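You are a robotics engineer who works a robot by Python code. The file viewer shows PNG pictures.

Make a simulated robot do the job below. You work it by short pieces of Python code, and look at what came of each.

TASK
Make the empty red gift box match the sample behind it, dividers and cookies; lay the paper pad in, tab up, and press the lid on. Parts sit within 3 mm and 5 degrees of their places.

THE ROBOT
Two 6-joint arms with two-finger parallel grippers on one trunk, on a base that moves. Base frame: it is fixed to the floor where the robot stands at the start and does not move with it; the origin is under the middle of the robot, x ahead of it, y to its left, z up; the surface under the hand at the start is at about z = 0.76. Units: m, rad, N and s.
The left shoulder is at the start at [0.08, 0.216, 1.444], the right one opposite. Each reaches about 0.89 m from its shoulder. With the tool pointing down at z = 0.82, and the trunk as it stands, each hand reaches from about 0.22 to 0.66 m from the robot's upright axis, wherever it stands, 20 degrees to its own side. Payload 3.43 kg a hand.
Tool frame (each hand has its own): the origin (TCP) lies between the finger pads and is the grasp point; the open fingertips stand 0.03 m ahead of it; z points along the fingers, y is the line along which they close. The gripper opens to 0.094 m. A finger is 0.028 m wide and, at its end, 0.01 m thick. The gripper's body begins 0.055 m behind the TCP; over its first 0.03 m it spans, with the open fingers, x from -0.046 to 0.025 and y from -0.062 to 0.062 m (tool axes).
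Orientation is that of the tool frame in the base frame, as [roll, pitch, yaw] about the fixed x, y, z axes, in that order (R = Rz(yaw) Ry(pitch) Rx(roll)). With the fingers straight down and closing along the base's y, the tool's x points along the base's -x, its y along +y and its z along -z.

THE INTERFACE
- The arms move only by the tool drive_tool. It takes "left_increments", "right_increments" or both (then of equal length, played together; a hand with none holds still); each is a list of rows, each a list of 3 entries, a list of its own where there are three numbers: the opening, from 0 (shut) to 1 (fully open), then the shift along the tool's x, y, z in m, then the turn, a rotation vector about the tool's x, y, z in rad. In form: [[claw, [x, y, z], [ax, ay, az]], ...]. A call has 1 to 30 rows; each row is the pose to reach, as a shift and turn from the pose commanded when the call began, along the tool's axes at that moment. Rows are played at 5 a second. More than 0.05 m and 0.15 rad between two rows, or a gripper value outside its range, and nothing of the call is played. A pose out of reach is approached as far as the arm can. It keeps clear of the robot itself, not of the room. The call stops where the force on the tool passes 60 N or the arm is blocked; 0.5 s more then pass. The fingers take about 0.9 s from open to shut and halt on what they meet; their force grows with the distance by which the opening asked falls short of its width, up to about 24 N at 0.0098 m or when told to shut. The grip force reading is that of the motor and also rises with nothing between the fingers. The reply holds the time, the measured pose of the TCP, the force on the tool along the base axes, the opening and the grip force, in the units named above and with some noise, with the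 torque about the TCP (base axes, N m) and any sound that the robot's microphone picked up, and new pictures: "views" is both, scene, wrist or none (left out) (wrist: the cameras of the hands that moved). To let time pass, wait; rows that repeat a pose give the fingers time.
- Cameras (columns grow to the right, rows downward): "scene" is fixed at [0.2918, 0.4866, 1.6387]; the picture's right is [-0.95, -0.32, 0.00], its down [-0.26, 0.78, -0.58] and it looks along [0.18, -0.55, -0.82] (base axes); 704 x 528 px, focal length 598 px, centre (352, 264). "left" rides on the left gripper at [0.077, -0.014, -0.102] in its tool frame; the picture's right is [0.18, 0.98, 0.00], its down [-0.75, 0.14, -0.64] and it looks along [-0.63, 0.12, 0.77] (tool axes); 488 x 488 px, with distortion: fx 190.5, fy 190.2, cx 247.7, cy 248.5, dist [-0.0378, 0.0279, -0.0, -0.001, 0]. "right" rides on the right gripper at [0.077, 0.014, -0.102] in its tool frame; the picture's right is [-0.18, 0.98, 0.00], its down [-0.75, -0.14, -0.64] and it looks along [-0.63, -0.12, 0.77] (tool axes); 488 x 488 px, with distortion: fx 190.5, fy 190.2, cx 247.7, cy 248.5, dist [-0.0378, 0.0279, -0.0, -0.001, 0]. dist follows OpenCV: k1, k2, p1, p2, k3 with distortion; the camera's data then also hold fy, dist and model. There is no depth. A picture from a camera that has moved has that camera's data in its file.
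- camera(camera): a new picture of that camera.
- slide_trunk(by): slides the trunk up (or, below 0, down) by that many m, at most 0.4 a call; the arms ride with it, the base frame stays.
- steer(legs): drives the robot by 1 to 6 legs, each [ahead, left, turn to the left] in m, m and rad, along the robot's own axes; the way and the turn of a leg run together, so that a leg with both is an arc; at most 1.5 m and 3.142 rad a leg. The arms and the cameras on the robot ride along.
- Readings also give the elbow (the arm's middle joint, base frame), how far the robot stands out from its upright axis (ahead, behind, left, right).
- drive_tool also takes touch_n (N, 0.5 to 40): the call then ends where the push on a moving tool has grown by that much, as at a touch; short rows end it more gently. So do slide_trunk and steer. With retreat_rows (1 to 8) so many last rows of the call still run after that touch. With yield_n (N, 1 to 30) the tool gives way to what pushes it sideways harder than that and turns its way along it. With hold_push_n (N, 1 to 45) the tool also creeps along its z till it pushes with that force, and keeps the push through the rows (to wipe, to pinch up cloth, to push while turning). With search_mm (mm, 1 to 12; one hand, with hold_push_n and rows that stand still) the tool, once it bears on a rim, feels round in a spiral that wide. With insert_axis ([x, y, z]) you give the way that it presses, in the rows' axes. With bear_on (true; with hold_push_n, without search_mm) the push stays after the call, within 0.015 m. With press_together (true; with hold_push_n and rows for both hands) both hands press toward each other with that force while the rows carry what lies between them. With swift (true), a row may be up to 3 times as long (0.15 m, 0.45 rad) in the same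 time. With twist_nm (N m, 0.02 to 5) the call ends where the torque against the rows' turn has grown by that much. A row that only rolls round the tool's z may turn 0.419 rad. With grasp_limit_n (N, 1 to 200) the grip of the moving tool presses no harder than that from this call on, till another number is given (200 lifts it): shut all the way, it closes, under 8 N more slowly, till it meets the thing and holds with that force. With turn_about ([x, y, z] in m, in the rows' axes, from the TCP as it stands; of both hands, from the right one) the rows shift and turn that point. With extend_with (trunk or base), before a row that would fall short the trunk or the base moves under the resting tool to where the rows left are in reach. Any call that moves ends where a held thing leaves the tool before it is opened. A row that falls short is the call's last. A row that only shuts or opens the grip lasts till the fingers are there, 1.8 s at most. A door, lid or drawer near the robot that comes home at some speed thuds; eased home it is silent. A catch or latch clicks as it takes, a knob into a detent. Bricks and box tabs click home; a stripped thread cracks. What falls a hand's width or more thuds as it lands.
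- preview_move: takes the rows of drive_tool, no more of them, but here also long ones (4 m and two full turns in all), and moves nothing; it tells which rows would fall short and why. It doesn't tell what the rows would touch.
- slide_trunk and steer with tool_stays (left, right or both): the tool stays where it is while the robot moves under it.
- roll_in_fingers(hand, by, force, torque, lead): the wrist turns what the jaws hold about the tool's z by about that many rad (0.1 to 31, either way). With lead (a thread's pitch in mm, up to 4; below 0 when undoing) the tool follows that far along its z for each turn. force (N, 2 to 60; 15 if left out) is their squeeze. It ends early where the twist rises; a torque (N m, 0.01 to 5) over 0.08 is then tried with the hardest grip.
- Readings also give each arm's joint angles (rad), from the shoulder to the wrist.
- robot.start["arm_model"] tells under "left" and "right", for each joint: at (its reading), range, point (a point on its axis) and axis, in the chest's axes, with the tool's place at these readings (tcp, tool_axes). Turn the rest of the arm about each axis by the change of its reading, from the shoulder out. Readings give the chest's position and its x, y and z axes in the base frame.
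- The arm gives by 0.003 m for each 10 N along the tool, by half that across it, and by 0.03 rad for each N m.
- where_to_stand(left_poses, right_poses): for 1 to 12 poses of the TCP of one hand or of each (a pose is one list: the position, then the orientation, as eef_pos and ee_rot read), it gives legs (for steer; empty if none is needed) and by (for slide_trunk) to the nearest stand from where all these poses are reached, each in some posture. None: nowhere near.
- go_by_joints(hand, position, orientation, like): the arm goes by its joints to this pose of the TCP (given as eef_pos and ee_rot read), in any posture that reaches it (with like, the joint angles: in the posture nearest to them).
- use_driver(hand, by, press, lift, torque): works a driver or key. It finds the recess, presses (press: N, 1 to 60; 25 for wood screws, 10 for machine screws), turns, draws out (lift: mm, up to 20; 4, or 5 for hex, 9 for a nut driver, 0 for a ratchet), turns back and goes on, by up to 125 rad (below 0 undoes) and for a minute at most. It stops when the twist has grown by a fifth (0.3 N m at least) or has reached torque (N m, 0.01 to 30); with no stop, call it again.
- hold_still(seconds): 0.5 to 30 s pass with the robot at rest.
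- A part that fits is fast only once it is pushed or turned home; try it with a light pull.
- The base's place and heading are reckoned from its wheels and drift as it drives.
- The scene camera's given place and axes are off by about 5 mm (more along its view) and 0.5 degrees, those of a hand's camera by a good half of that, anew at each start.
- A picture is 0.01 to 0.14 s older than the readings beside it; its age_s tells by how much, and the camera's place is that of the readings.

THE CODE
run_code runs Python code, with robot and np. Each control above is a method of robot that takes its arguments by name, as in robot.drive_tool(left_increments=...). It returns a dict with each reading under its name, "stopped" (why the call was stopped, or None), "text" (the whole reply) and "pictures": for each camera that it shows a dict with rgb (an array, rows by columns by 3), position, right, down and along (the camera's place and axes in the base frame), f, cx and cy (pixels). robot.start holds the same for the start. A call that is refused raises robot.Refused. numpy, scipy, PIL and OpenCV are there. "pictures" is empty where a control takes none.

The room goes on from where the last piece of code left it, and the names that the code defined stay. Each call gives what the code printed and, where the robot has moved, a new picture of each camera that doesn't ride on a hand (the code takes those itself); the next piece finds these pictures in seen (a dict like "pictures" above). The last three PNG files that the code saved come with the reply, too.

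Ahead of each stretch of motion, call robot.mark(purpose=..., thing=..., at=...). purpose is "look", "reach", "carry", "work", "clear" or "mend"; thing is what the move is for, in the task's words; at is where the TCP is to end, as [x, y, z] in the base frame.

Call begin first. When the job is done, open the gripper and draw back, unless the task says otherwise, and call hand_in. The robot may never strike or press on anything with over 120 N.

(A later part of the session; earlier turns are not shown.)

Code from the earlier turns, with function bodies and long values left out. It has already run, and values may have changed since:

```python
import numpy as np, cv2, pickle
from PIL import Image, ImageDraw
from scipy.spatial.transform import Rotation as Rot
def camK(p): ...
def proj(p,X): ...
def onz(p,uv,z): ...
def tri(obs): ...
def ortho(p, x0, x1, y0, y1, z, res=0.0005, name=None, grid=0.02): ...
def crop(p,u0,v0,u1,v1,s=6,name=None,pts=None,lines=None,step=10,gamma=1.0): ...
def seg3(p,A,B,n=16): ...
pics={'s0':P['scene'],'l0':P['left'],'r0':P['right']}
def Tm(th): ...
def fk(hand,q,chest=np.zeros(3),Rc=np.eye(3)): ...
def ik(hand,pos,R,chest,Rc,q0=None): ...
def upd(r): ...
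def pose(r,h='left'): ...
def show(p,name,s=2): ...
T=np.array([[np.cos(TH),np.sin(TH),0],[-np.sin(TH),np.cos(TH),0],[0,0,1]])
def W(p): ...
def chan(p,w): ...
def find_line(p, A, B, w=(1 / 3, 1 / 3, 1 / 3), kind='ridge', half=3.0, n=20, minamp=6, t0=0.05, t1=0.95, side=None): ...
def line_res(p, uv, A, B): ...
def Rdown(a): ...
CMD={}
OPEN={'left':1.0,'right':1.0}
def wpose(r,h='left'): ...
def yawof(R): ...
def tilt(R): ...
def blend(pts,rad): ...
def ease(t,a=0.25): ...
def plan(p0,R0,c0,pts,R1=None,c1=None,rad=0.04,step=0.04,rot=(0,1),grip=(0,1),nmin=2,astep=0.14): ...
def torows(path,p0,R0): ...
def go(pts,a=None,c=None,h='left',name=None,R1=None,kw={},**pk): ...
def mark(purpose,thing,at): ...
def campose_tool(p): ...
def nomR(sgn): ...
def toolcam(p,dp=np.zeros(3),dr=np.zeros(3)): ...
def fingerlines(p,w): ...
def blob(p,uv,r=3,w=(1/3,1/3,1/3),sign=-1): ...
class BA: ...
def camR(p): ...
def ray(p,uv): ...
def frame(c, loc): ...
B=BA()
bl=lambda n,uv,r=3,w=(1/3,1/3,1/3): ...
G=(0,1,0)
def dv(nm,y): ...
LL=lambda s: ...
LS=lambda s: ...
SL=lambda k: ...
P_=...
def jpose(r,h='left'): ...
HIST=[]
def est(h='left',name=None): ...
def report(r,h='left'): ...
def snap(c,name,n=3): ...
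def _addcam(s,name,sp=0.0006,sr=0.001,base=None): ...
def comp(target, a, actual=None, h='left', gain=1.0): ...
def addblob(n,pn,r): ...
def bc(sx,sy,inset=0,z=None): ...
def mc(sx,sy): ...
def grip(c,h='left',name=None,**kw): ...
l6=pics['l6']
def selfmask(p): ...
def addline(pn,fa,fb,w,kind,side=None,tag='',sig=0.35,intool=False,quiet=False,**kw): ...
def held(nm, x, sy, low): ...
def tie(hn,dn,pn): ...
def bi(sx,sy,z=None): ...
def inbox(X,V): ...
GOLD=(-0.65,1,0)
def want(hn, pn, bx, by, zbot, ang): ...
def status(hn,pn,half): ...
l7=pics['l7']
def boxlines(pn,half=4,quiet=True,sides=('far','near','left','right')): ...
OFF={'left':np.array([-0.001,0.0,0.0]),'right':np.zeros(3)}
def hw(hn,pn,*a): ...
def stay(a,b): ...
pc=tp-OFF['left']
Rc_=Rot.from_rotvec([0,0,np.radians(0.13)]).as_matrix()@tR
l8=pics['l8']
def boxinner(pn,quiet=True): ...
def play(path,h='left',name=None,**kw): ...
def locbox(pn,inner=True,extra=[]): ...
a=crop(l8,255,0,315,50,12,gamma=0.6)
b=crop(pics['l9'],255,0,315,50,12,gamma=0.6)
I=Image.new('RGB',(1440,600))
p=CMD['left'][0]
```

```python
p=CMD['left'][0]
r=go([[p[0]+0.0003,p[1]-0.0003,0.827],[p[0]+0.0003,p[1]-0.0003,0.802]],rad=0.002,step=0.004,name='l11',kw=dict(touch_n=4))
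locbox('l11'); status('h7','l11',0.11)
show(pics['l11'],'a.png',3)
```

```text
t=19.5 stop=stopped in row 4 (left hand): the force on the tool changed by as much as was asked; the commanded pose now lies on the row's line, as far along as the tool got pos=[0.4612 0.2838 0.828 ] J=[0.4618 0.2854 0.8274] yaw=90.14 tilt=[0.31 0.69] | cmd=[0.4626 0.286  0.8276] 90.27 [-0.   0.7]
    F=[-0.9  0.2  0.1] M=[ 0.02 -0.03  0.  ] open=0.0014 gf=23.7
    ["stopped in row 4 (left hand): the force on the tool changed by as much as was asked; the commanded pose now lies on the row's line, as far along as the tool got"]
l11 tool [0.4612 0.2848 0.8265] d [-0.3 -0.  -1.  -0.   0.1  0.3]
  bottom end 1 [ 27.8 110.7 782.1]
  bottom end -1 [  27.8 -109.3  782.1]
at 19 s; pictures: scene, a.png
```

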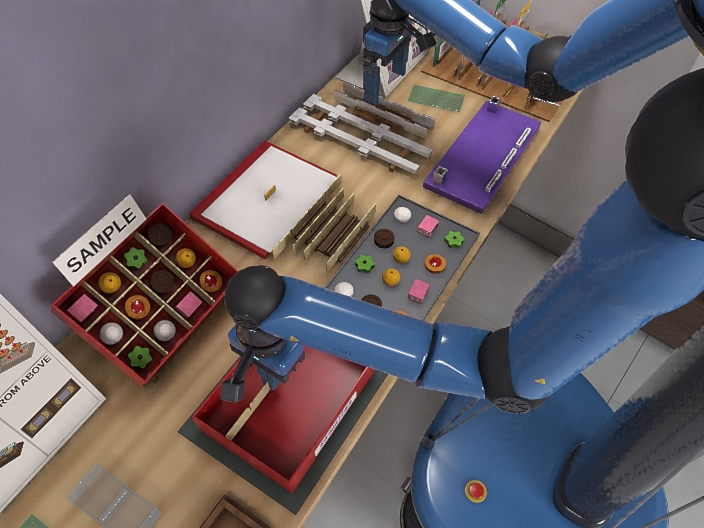

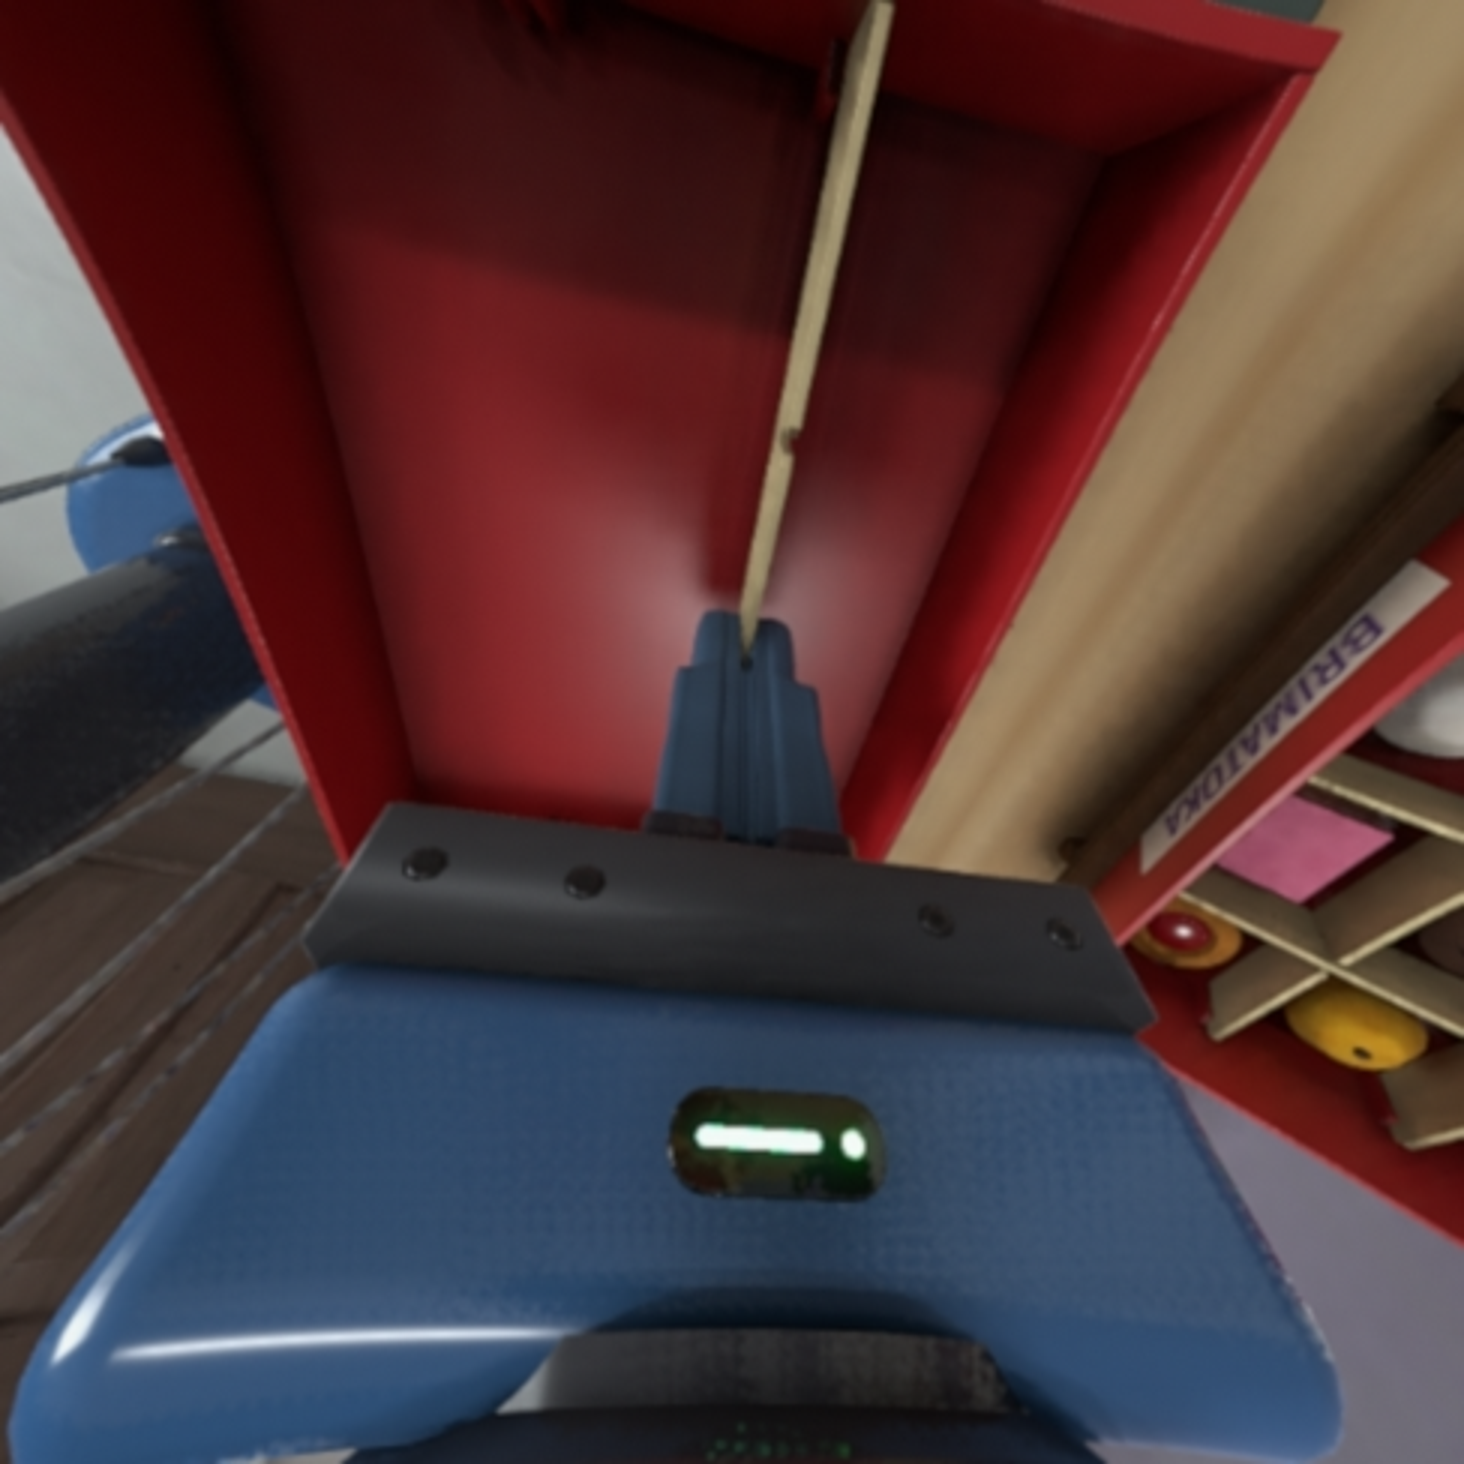

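```python
l10,l11=pics['l10'],pics['l11']
a=crop(l10,255,0,315,50,12,gamma=0.45); b=crop(l11,255,0,315,50,12,gamma=0.45)
a2=crop(l10,150,0,210,50,12,gamma=0.4); b2=crop(l6,165,0,225,50,12,gamma=0.4)
I=Image.new('RGB',(1440,1200)); I.paste(a,(0,0)); I.paste(b,(720,0)); I.paste(a2,(0,600)); I.paste(b2,(720,600)); I.save('a.png')
a=crop(l11,380,315,488,400,8,'b.png',gamma=0.6)
s5=snap('scene','s5',6); crop(s5,180,300,390,460,6,'c.png',gamma=0.8)
def fitheld(hn,pn,prev,slot=True):
    B.add(hn,B.vals()[prev],[0.001,0.002,0.03,0.0002,0.001])
    addline(pn,held(hn,0.018,1,0),held(hn,0.10,1,0),GOLD,'up',(0,-1,0),'top',intool=True,half=2,n=24)
    addline(pn,held(hn,0.022,-1,1),held(hn,0.10,-1,1),GOLD,'up',(0,1,0),'bot',intool=True,half=2,n=24)
for n in('l6','l7','l8','l9','l10','l11'):
    V=B.vals(); ct=B.cam(n,None,True); ct.pop('mask'); o=[]
    for A_,B_,sd in((held('h7',0.06,1,0),held('h7',0.106,1,0),(0,-1,0)),(held('h7',0.06,-1,1),held('h7',0.104,-1,1),(0,1,0))):
        uv=find_line(ct,A_(V),B_(V),GOLD,'up',side=sd,half=2,n=12); e=line_res(ct,uv,A_(V),B_(V)); o+= [e[:4].mean(),e[-4:].mean()]
    print(n,np.round(o,2))
```

```text
l6 [0.47 0.72 0.2  0.25]
l7 [ 0.12  0.15 -0.05 -0.17]
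l8 [ 0.2   0.27  0.   -0.02]
l9 [ 0.2   0.22  0.02 -0.03]
l10 [ 0.25  0.22  0.05 -0.1 ]
l11 [ 0.25  0.2   0.   -0.1 ]
at 19 s; pictures: a.png, b.png, c.png
```

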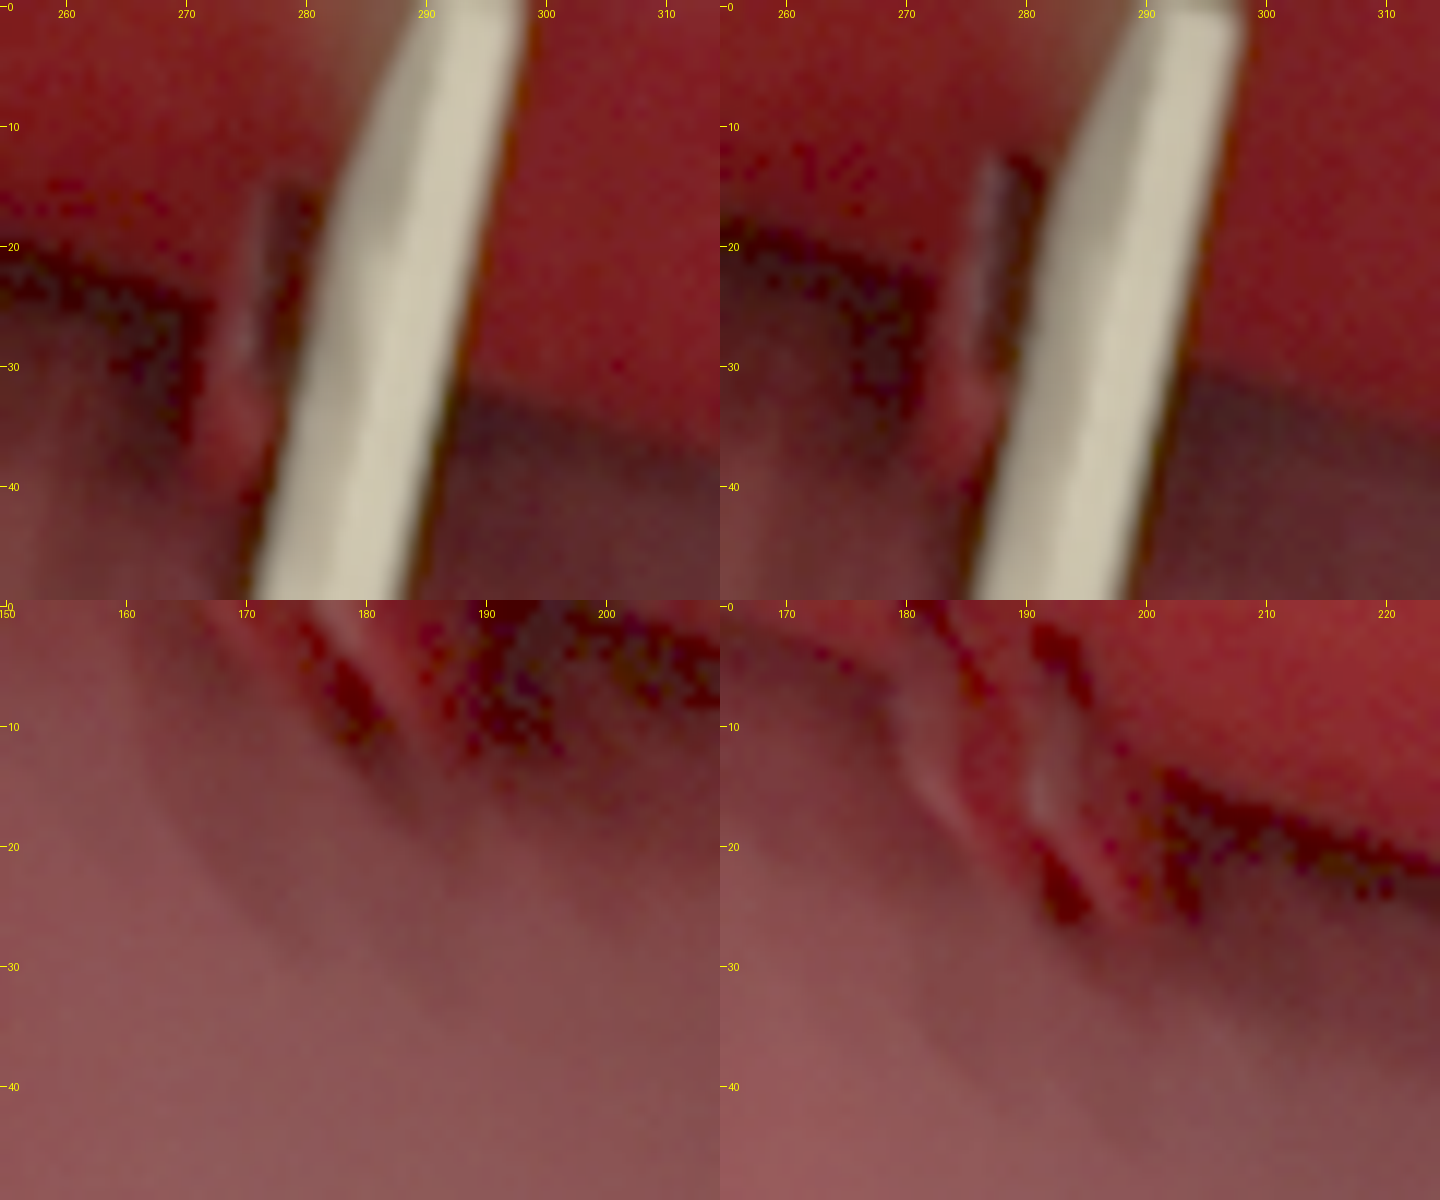

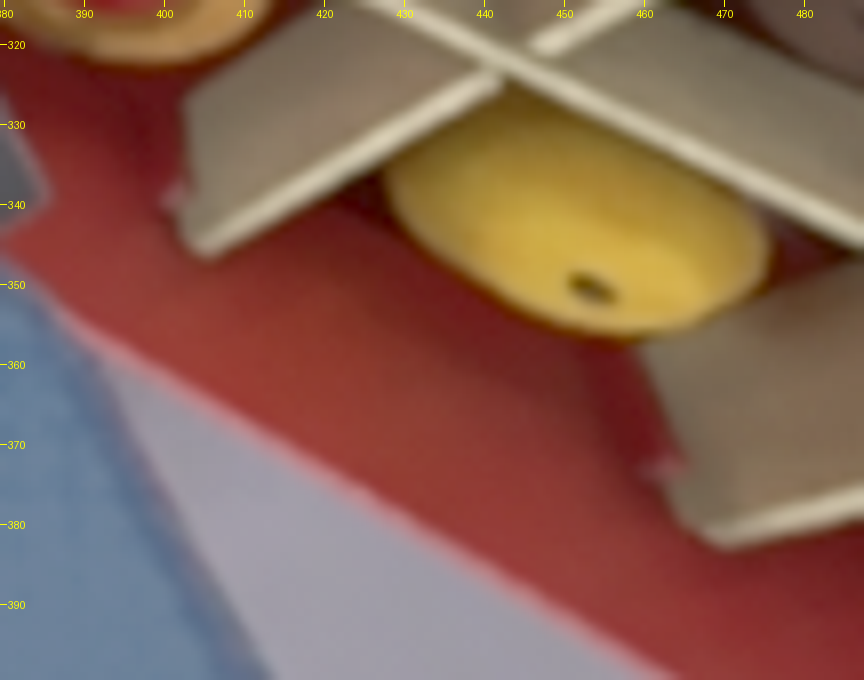

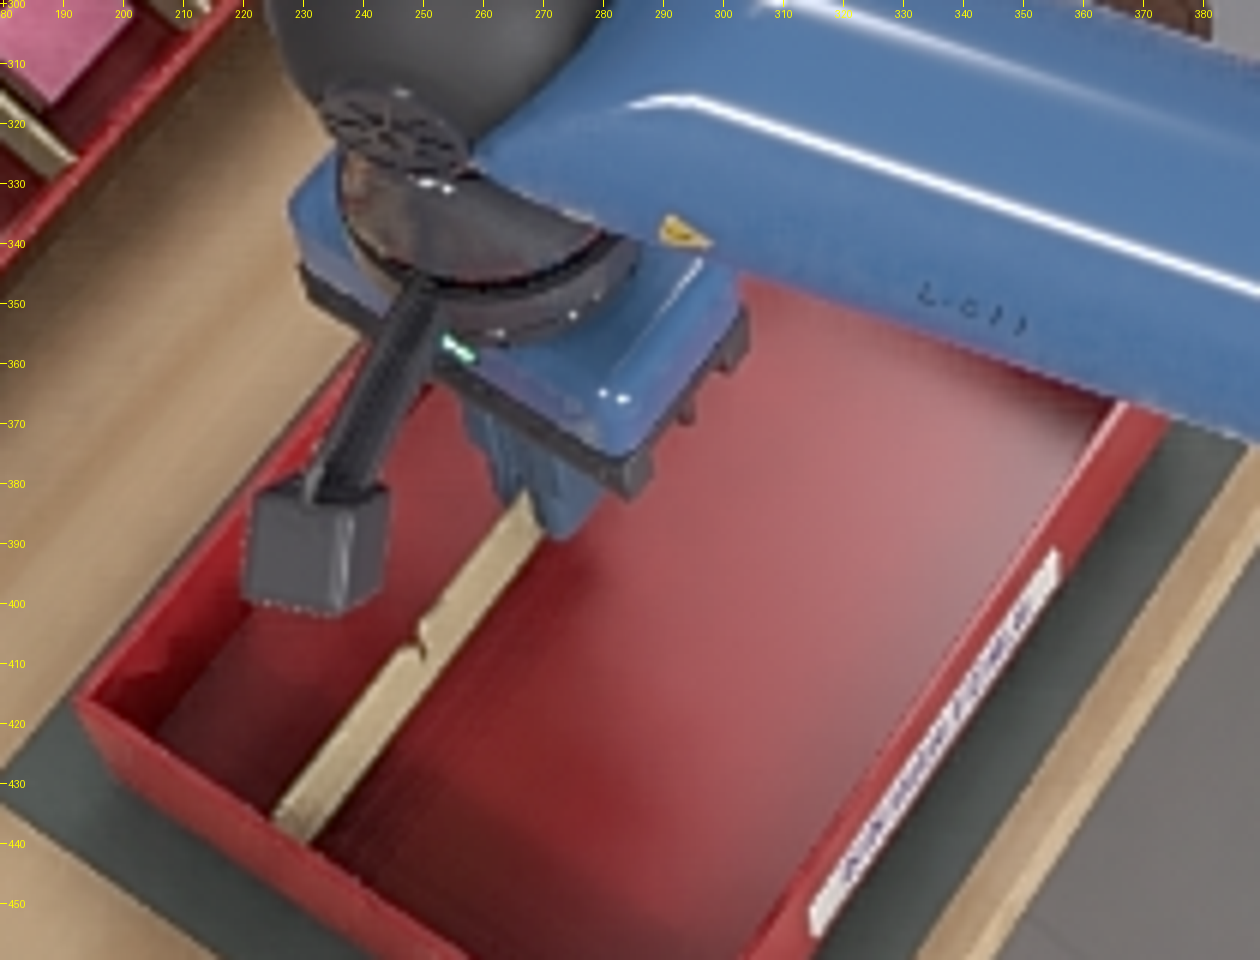

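```python
V=B.vals()
def boxview(pn,x0,x1,y0,y1,z,res=0.00005,gamma=0.45,ticks=0.002):
    c=B.cam(pn); V=B.vals()
    xs=np.arange(x0,x1,res); ys=np.arange(y1,y0,-res); XX,YY=np.meshgrid(xs,ys)
    uv=proj(c,frame(V['box'],np.stack([XX,YY,np.full_like(XX,z)],-1))).astype(np.float32)
    im=cv2.remap(pics[pn]['rgb'],uv[...,0],uv[...,1],cv2.INTER_CUBIC); im=(255*(im/255.)**gamma).astype(np.uint8)
    I=Image.fromarray(im); d=ImageDraw.Draw(I)
    for x in np.arange(np.ceil(x0/ticks)*ticks,x1,ticks): u=(x-x0)/res; d.line([u,0,u,8],fill=(255,255,0)); d.text((u-6,10),f'{x*1000:.0f}',fill=(255,255,0))
    for y in np.arange(np.ceil(y0/ticks)*ticks,y1,ticks): v=(y1-y)/res; d.line([0,v,8,v],fill=(255,255,0)); d.text((10,v-5),f'{y*1000:.0f}',fill=(255,255,0))
    d.text((I.width-40,I.height-12),pn,fill=(0,255,255))
    return I
def tile(ims,nc,name):
    w=max(i.width for i in ims); h=max(i.height for i in ims); nr=-(-len(ims)//nc)
    I=Image.new('RGB',(w*nc,h*nr))
    for k,i in enumerate(ims): I.paste(i,((k%nc)*w,(k//nc)*h))
    I.save(name)
z=0.782
tile([boxview(n,0.017,0.039,0.098,0.116,z) for n in('l6','l9','l11')]+[boxview('l6',-0.039,-0.017,0.098,0.116,z),boxview('l6',-0.039,-0.017,-0.116,-0.098,z),boxview('l9',-0.039,-0.017,-0.116,-0.098,z)]+[boxview('l0',0.017,0.039,-0.116,-0.098,z),boxview('l0',-0.039,-0.017,-0.116,-0.098,z),boxview('l1',0.017,0.039,0.098,0.116,z)],3,'a.png')
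```

```text
at 19 s; pictures: a.png
```

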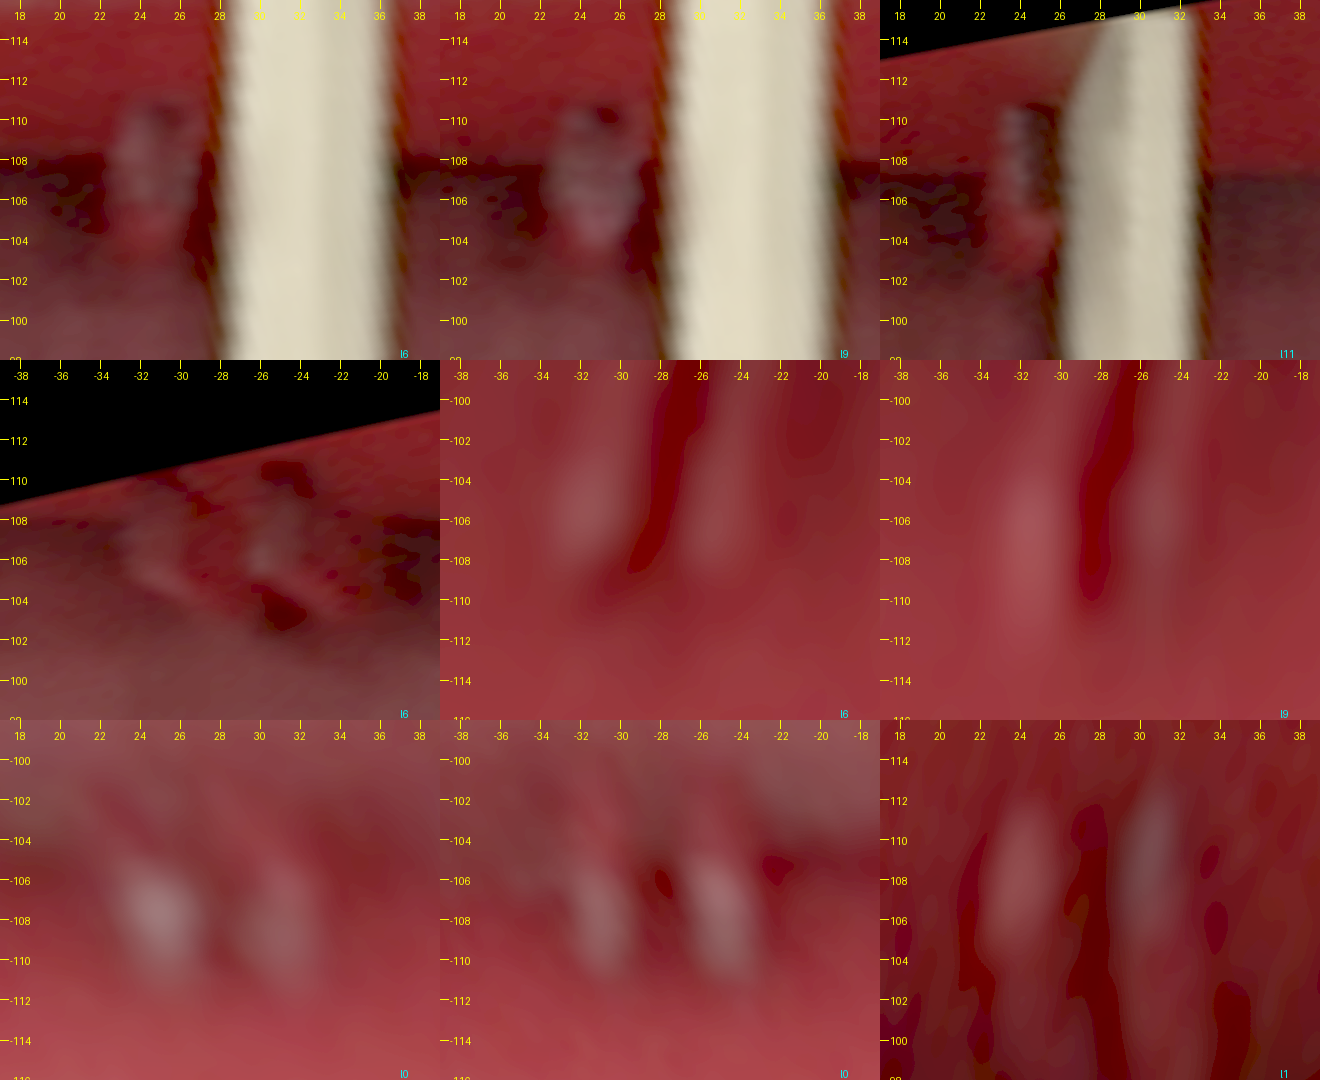

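```python
p=CMD['left'][0]
mark('work','long divider',[0.4616,0.2845,0.808])
r=go([[p[0],p[1],0.802]],step=0.003,name='l12',kw=dict(touch_n=14))
locbox('l12'); status('h7','l12',0.11)
show(pics['l12'],'a.png',3)
```

```text
t=22.0 stop=None pos=[0.4609 0.2847 0.8065] J=[0.4615 0.2848 0.8058] yaw=90.21 tilt=[0.31 1.07] | cmd=[0.4626 0.286  0.802 ] 90.27 [-0.   0.7]
    F=[ 0.5  1.7 10.5] M=[0.01 0.   0.04] open=0.0014 gf=24.4
l12 tool [0.4612 0.2847 0.8062] d [ 0.2  0.   0.  -0.2  0.   0.2]
  bottom end 1 [ 27.7 110.9 762.5]
  bottom end -1 [  27.9 -109.1  761.2]
at 22 s; pictures: scene, a.png
```

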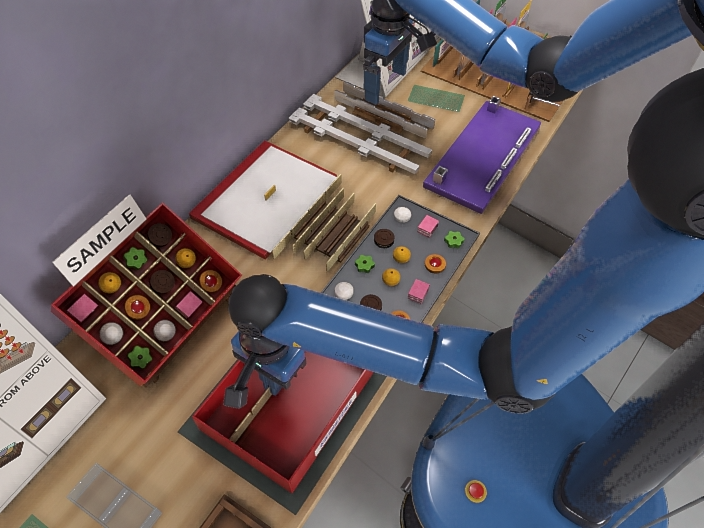

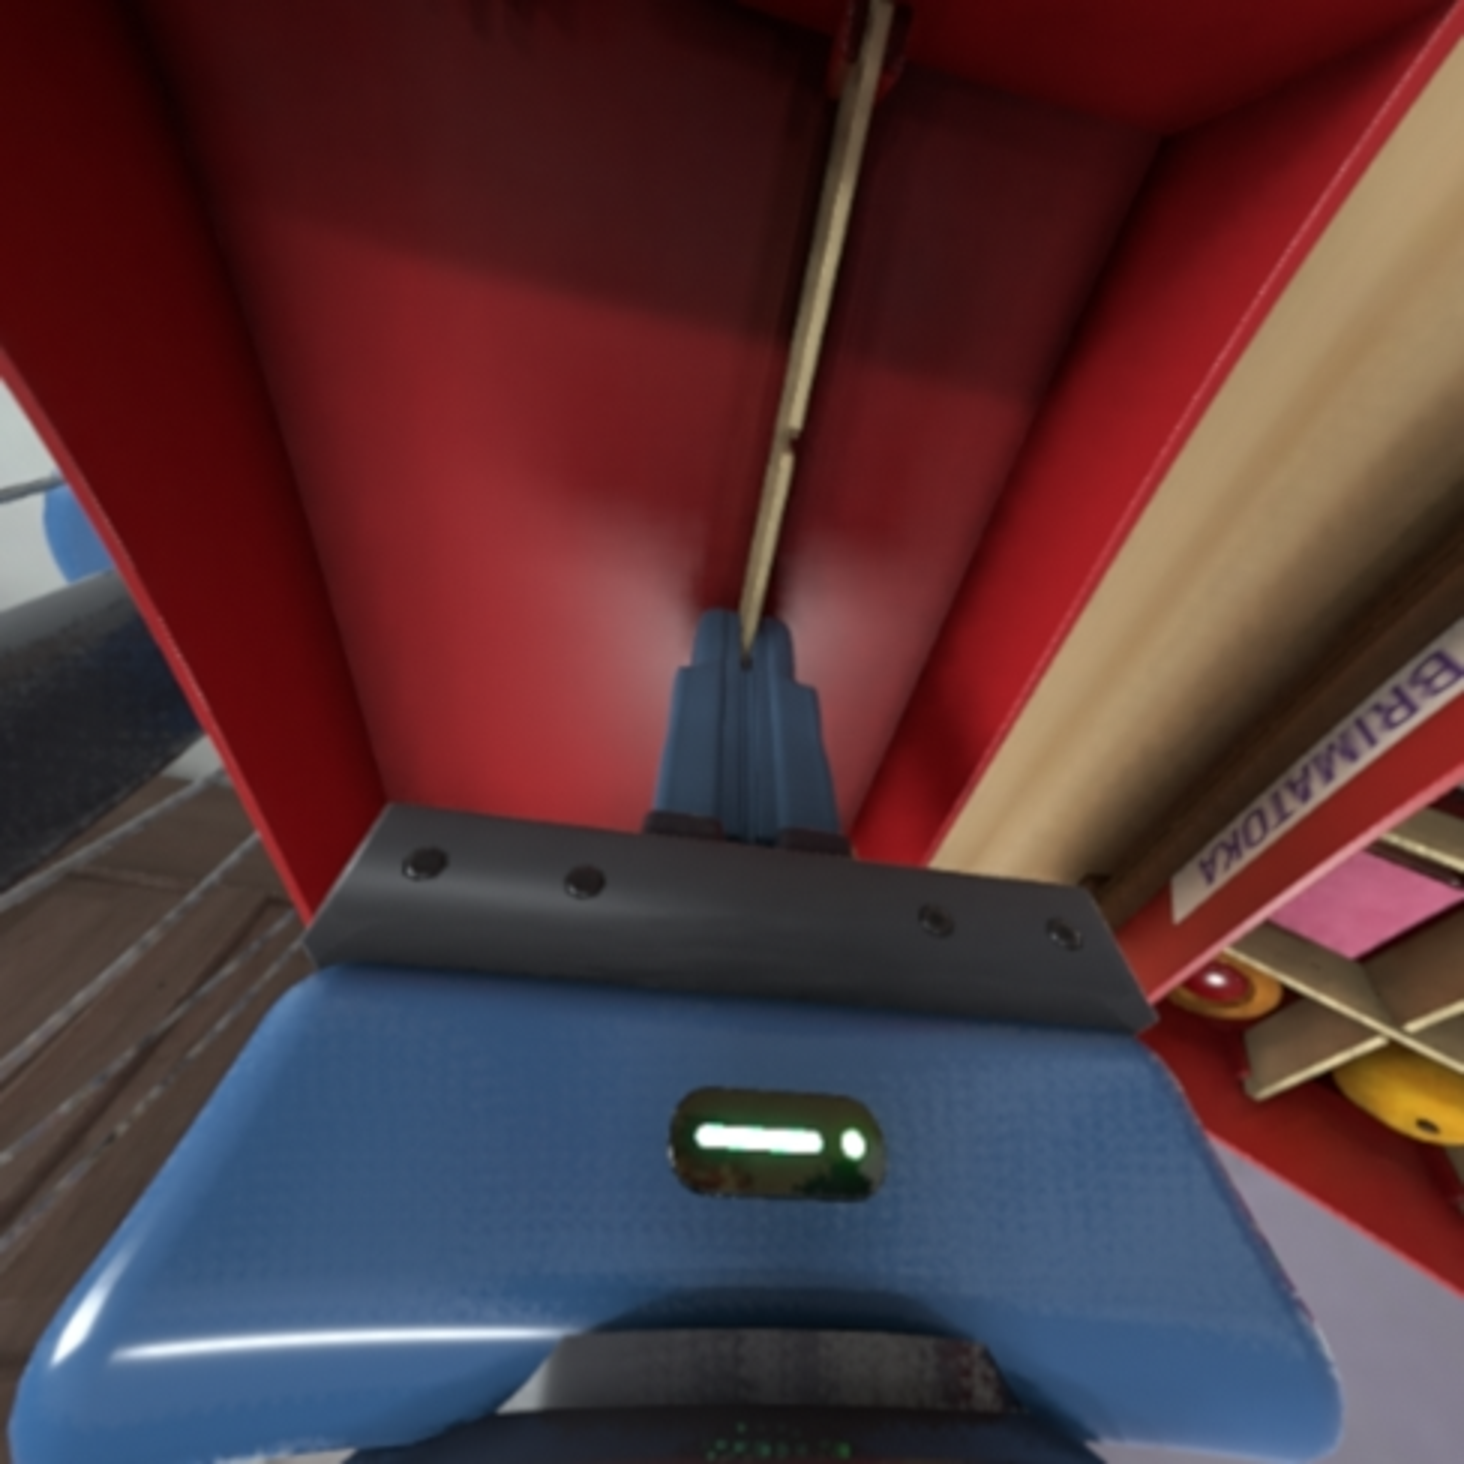

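```python
p,R=CMD['left']
r=play([(p+[0,0,-0.001],R,0),(p+[0,0,-0.002],R,0)],name='l13')
locbox('l13'); status('h7','l13',0.11)
```

```text
t=22.6 stop=None pos=[0.4609 0.2846 0.8065] J=[0.4623 0.2842 0.8056] yaw=90.20 tilt=[0.34 1.09] | cmd=[0.4626 0.286  0.8   ] 90.27 [-0.   0.7]
    F=[-2.6 -0.4 15.3] M=[0.08 0.08 0.02] open=0.0014 gf=23.3
l13 tool [0.4612 0.2845 0.8062] d [-0.1 -0.   0.1 -0.3  0.1  0.3]
  bottom end 1 [ 27.7 110.7 762.5]
  bottom end -1 [  28.  -109.3  761.1]
at 23 s; pictures: scene
```

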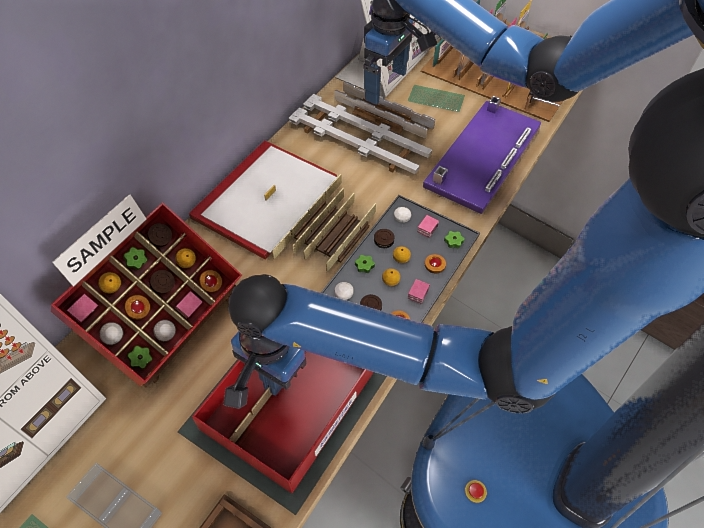

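```python
B.point('tabBL',{'l3':(394.3,206.5),'l4':(432,233.8),'s2':(265,199.6),'l0':(43.5,197.3)},0.7)
B.point('tabBR',{'l3':(375.7,230),'l4':(404.5,259.7),'s2':(275.3,189.7),'l0':(21,189)},0.7)
B.point('tabTL',{'l3':(404,214),'l4':(447.5,245.7),'s2':(263.5,194.7),'r0':(304.5,201.3)},0.7)
B.point('tabTR',{'l3':(383.5,238.7),'l4':(416.5,272),'s2':(274,184.5),'r0':(285.5,200)},0.7)
B.pt('l4',lambda V:V['lidNL'],(483,21.5),1.0,tag='lidNL')
B.solve(verbose=False); B.show('tabBL','tabBR','tabTL','tabTR','lidNL','padFR','padFL','lidFR','ztop','L1','s1','s2','s3','box','bdim','mount_left','len','dth','zf','zt')
OFF['left']=np.zeros(3)
CMD['left']=(CMD['left'][0]+[-0.0013,-0.0013,0],Rot.from_rotvec([0,0,np.radians(-0.13)]).as_matrix()@CMD['left'][1])
p,R=CMD['left']; V=B.vals()
mark('clear','long divider',[p[0],p[1],0.87])
r=play([(np.array([p[0],p[1],0.8055]),R,0.0),(np.array([p[0],p[1],0.8062]),R,0.13),(np.array([p[0],p[1],0.8062]),R,0.13)])
mark('reach','second long divider',[V['L1'][0],V['L1'][1],0.808])
r=go([[p[0],p[1],0.875],[V['L1'][0],V['L1'][1],0.875],[V['L1'][0],V['L1'][1],0.835]],a=90+np.degrees(V['L1'][2]),rad=0.04,name='l14')
show(pics['l14'],'a.png',3)
```

```text
tabBL [703.2  -7.2 776.1] +- [1.9 1.  2. ]
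tabBR [702.7 -38.9 775.4] +- [2.2 1.5 2.2]
tabTL [705.4  -7.9 790.1] +- [1.3 0.8 1.5]
tabTR [705.3 -40.1 789.8] +- [1.4 0.9 1.6]
lidNL [627.7  93.8 773.5] +- [1.1 0.6 1.8]
padFR [ 787.9 -134.6  772.8] +- [2.2 1.7 2.4]
padFL [785.3  86.2 774.3] +- [3.2 1.7 3.8]
lidFR [ 809.2 -140.9  771. ] +- [2.4 1.8 2.4]
ztop [787.9] +- [1.2]
L1 [614.6 -23.3   7.7] +- [0.5 0.6 2.6]
s1 [590.6 -24.    3.1] +- [0.5 0.6 3.3]
s2 [566.5 -24.1   4.8] +- [0.5 0.6 2.9]
s3 [518.3 -24.2   4.1] +- [0.5 0.6 2.8]
box [433.6 285.5   1.7] +- [0.3 0.4 1.4]
bdim [ 86.2 114.  810.8] +- [0.2 0.2 1.1]
mount_left [ 2.9  0.8  0.3  0.2 -1.3 -3.3] +- [0.4 0.2 1.1 1.1 0.9 1.3]
len [220.  165.9  55.9] +- [0.8 0.6 0.2]
dth [ 2.5 26.4] +- [0.1 1. ]
zf [763.4] +- [1.2]
zt [758.4] +- [1.3]
t=23.6 stop=None pos=[0.461  0.2846 0.8068] J=[0.4612 0.2839 0.8068] yaw=90.21 tilt=[0.11 0.63] | cmd=[0.4613 0.2847 0.8062] 90.14 [-0.   0.7]
    F=[-0.4  0.5 -0.1] M=[-0.01  0.04  0.  ] open=0.0127 gf=0.1
t=27.5 stop=None pos=[ 0.6156 -0.0236  0.8335] J=[ 0.6166 -0.024   0.8355] yaw=90.65 tilt=[-0.05  0.03] | cmd=[ 0.6146 -0.0233  0.835 ] 90.44 [ 0. -0.]
    F=[-0.4 -1.  -0.5] M=[-0.03  0.01 -0.01] open=0.0127 gf=0.3
at 28 s; pictures: scene, a.png
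```

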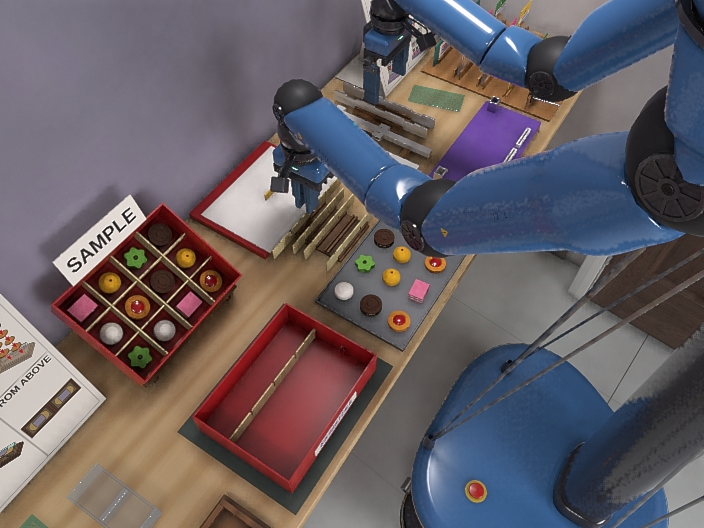

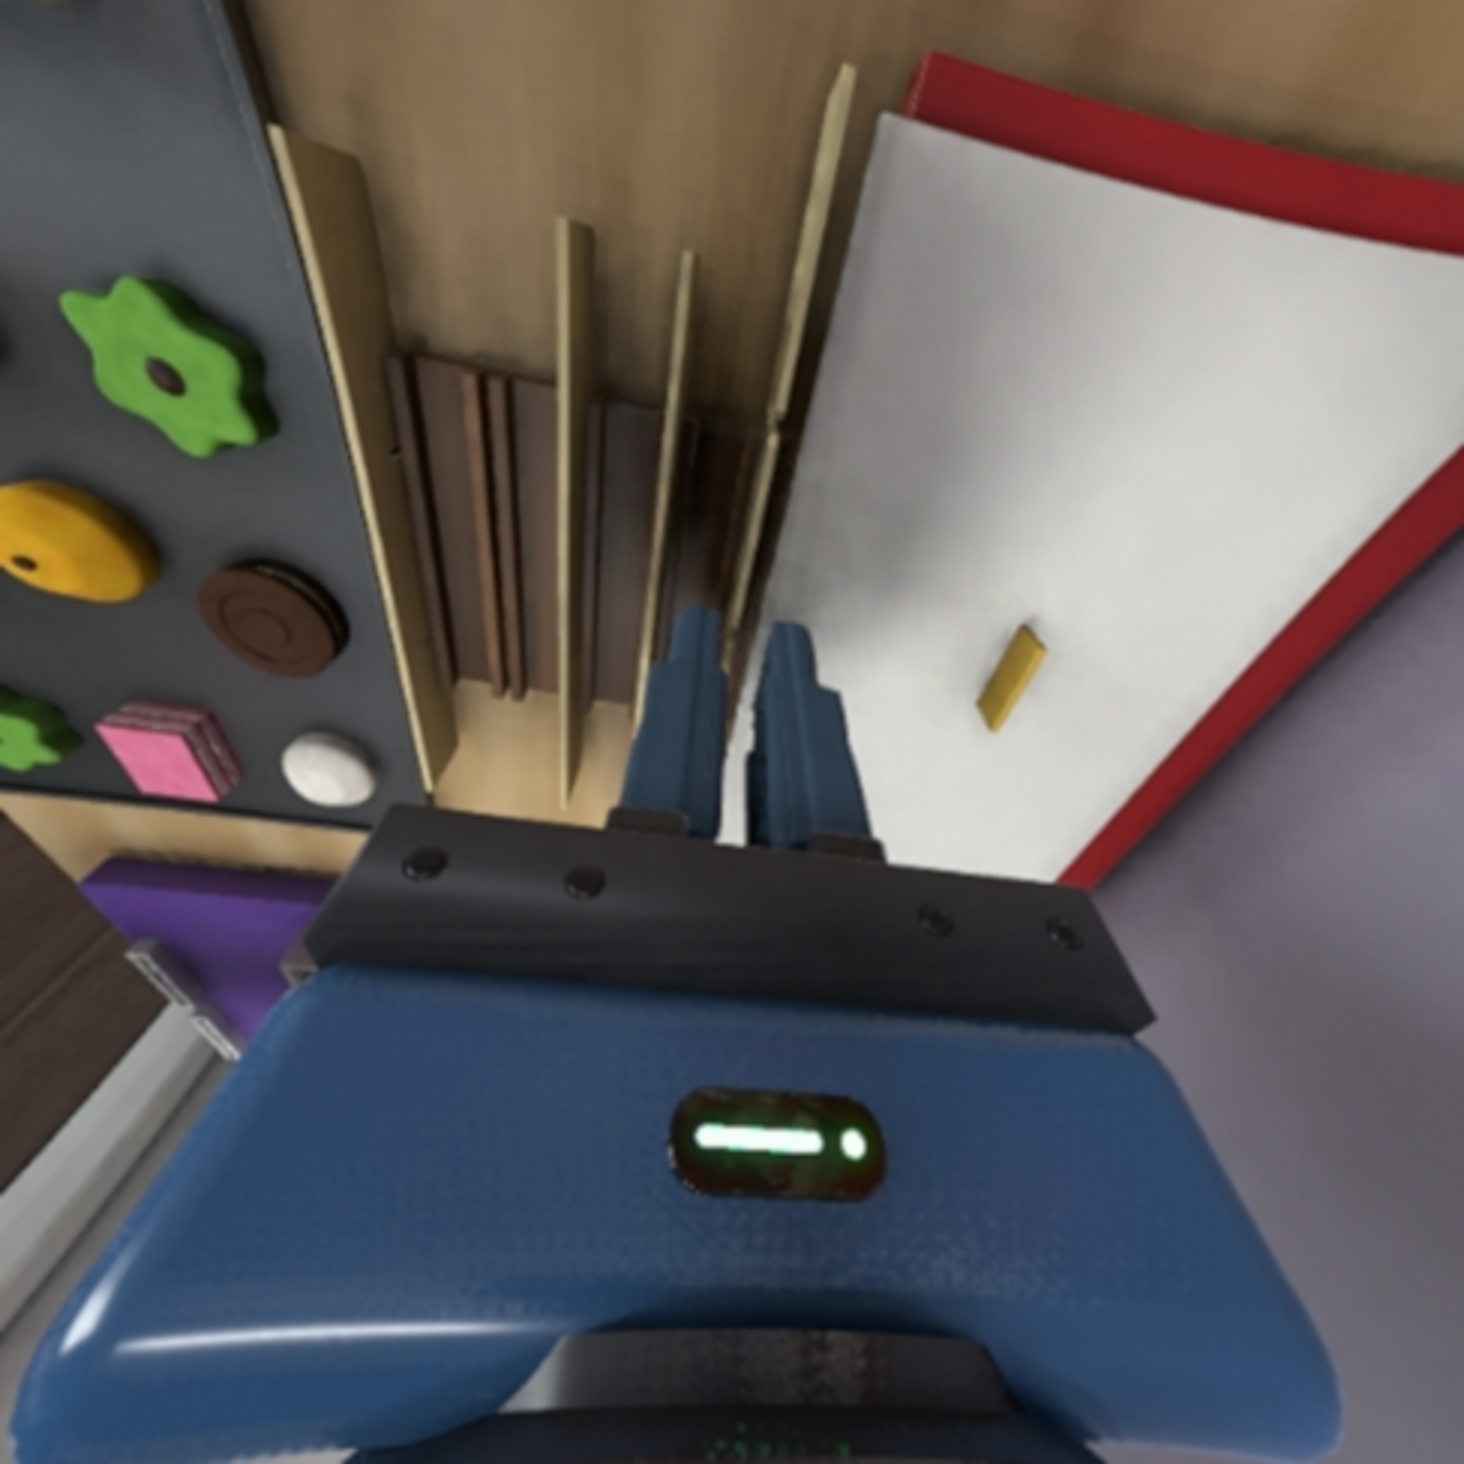

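```python
l14=pics['l14']; B.addcam('l14')
addblob('l14','greenA',10); addblob('l14','yelB',5.5)
B.solve(['d_l14'])
c=B.cam('l14'); V=B.vals()
pts=[proj(c,dv(nm,y)(V)) for nm,L in P_.items() for y,_ in L if nm!='L2']+[proj(c,V[k]) for k in('tabBL','tabBR','tabTL','tabTR','lidNL')]
crop(l14,80,0,360,280,5,'a.png',pts=pts,gamma=0.7)
```

```text
at 28 s; pictures: a.png
```

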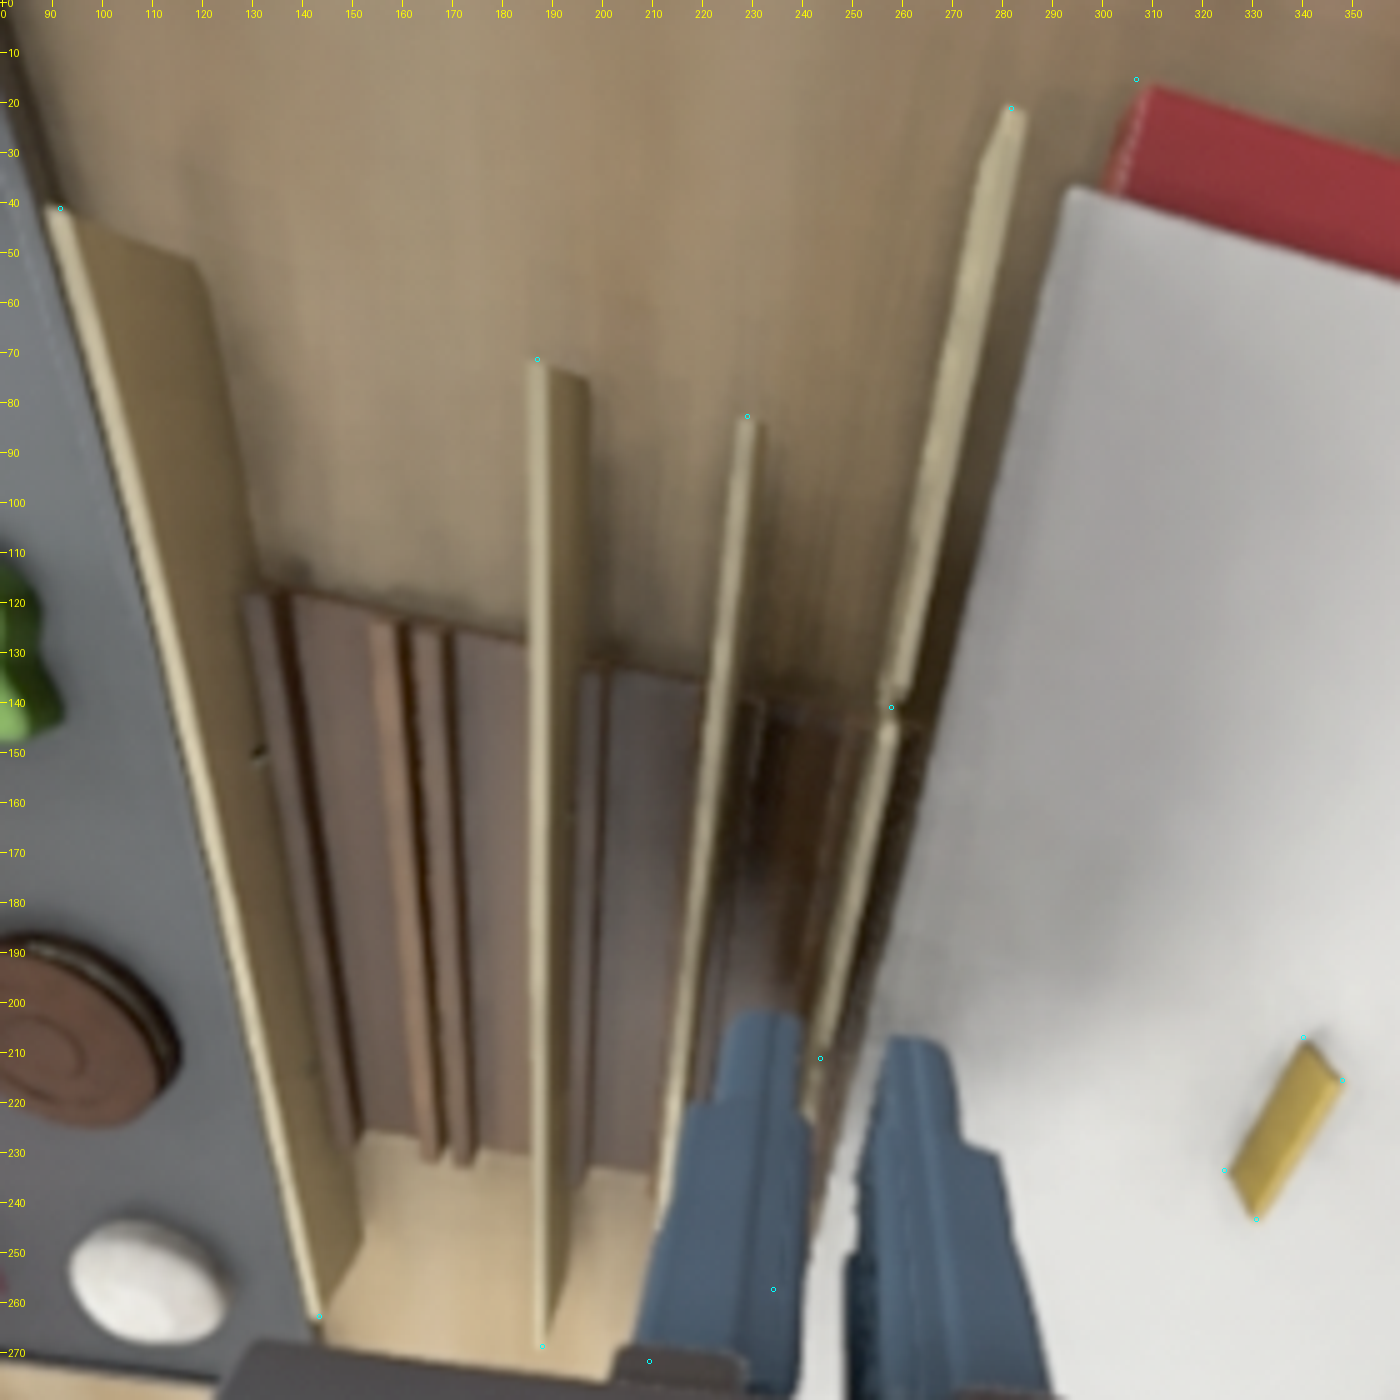

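```python
for uv,(nm,y) in[((90.7,40.5),('s3',LS(1))),((142.5,263.3),('s3',LS(-1))),((186.8,71.3),('s2',LS(1))),((187.8,269.3),('s2',LS(-1))),((228.8,82.7),('s1',LS(1))),((282.2,20.5),('L1',LL(1))),((258,140.7),('L1',SL(1))),((243.5,211),('L1',SL(0)))]:
    B.pt('l14',dv(nm,y),uv,0.5,tag=nm)
for k,uv in(('tabBL',(340.7,207.3)),('tabBR',(324.7,233.7)),('tabTL',(348.3,215.5)),('tabTR',(330.8,243.7))): B.pt('l14',lambda V,k=k:V[k],uv,0.7,tag=k)
for pn,nms in(('l14',('s1','s2','s3')),('l3',('s3','s2','s1')),('l4',('s3','s2','s1'))):
    for nm in nms: addline(pn,dv(nm,lambda V:-0.01),dv(nm,LS(1)),(0,1,0),'ridge',None,'top'+nm,sig=0.6,half=2,n=16,quiet=True)
B.solve(); B.show('L1','s1','s2','s3','ztop','mount_left','tabBL','tabTL','d_l14')
V=B.vals(); q,R=B.tool('l14'); print(q,yawof(R))
tgt=np.array([V['L1'][0],V['L1'][1],0.8082])
pc,Rc_=comp(tgt,90+np.degrees(V['L1'][2]),(q,R),gain=0.9); print(tgt,pc,yawof(Rc_),tilt(Rc_))
r=go([pc],R1=Rc_,step=0.012,name='l15')
crop(pics['l15'],200,0,340,290,5,'a.png',gamma=0.7)
```

```text
res l3 lidFR 2 mean -0.23 rms 0.68 [-0.9  0.4]
  res l2 lidNL 2 mean 0.95 rms 1.18 [0.3 1.6]
  res r0 L2_1 2 mean 0.62 rms 0.96 [ 1.3 -0.1]
  res r0 L2_2 2 mean 0.46 rms 0.71 [ 1.  -0.1]
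  res r0 s3_0 2 mean -0.51 rms 0.69 [-1. -0.]
  res l4 L1 2 mean 0.73 rms 0.83 [1.1 0.3]
  res s3 boxc 2 mean 0.34 rms 0.62 [-0.2  0.9]
  res l0 boxc 2 mean -0.56 rms 0.71 [-0.1 -1. ]
  res l0 boxc 2 mean 0.66 rms 0.73 [1.  0.4]
  res l6 fc 2 mean 0.17 rms 0.81 [ 1.  -0.6]
L1 [614.4 -23.3   6.8] +- [0.4 0.5 2.2]
s1 [590.5 -24.1   2.5] +- [0.4 0.5 2.7]
s2 [566.6 -24.1   3.5] +- [0.4 0.5 2.3]
s3 [518.2 -24.2   3.1] +- [0.4 0.5 2.2]
ztop [788.1] +- [1.1]
mount_left [ 2.9  0.8  0.6  0.  -1.2 -3.2] +- [0.4 0.2 1.1 1.1 0.9 1.2]
tabBL [703.6  -7.5 775.6] +- [1.3 0.8 1.7]
tabTL [705.4  -7.9 789.9] +- [1.1 0.7 1.5]
d_l14 [-0.3  0.5 -0.2  0.1  0.2 -0.3] +- [0.4 0.3 0.3 1.  0.9 0.8]
[ 0.6161 -0.0227  0.8344] 90.63324475150999
[ 0.6144 -0.0233  0.8082] [ 0.613  -0.0239  0.8088] 90.21889043126642 [ 0.0595 -0.0289]
t=28.6 stop=None pos=[ 0.6143 -0.0236  0.8084] J=[ 0.6151 -0.0235  0.8093] yaw=90.25 tilt=[-0.21  0.08] | cmd=[ 0.613  -0.0239  0.8088] 90.22 [ 0.06 -0.03]
    F=[-0.3 -0.5 -0.3] M=[-0.04  0.02 -0.01] open=0.0126 gf=0.0
at 29 s; pictures: scene, a.png
```

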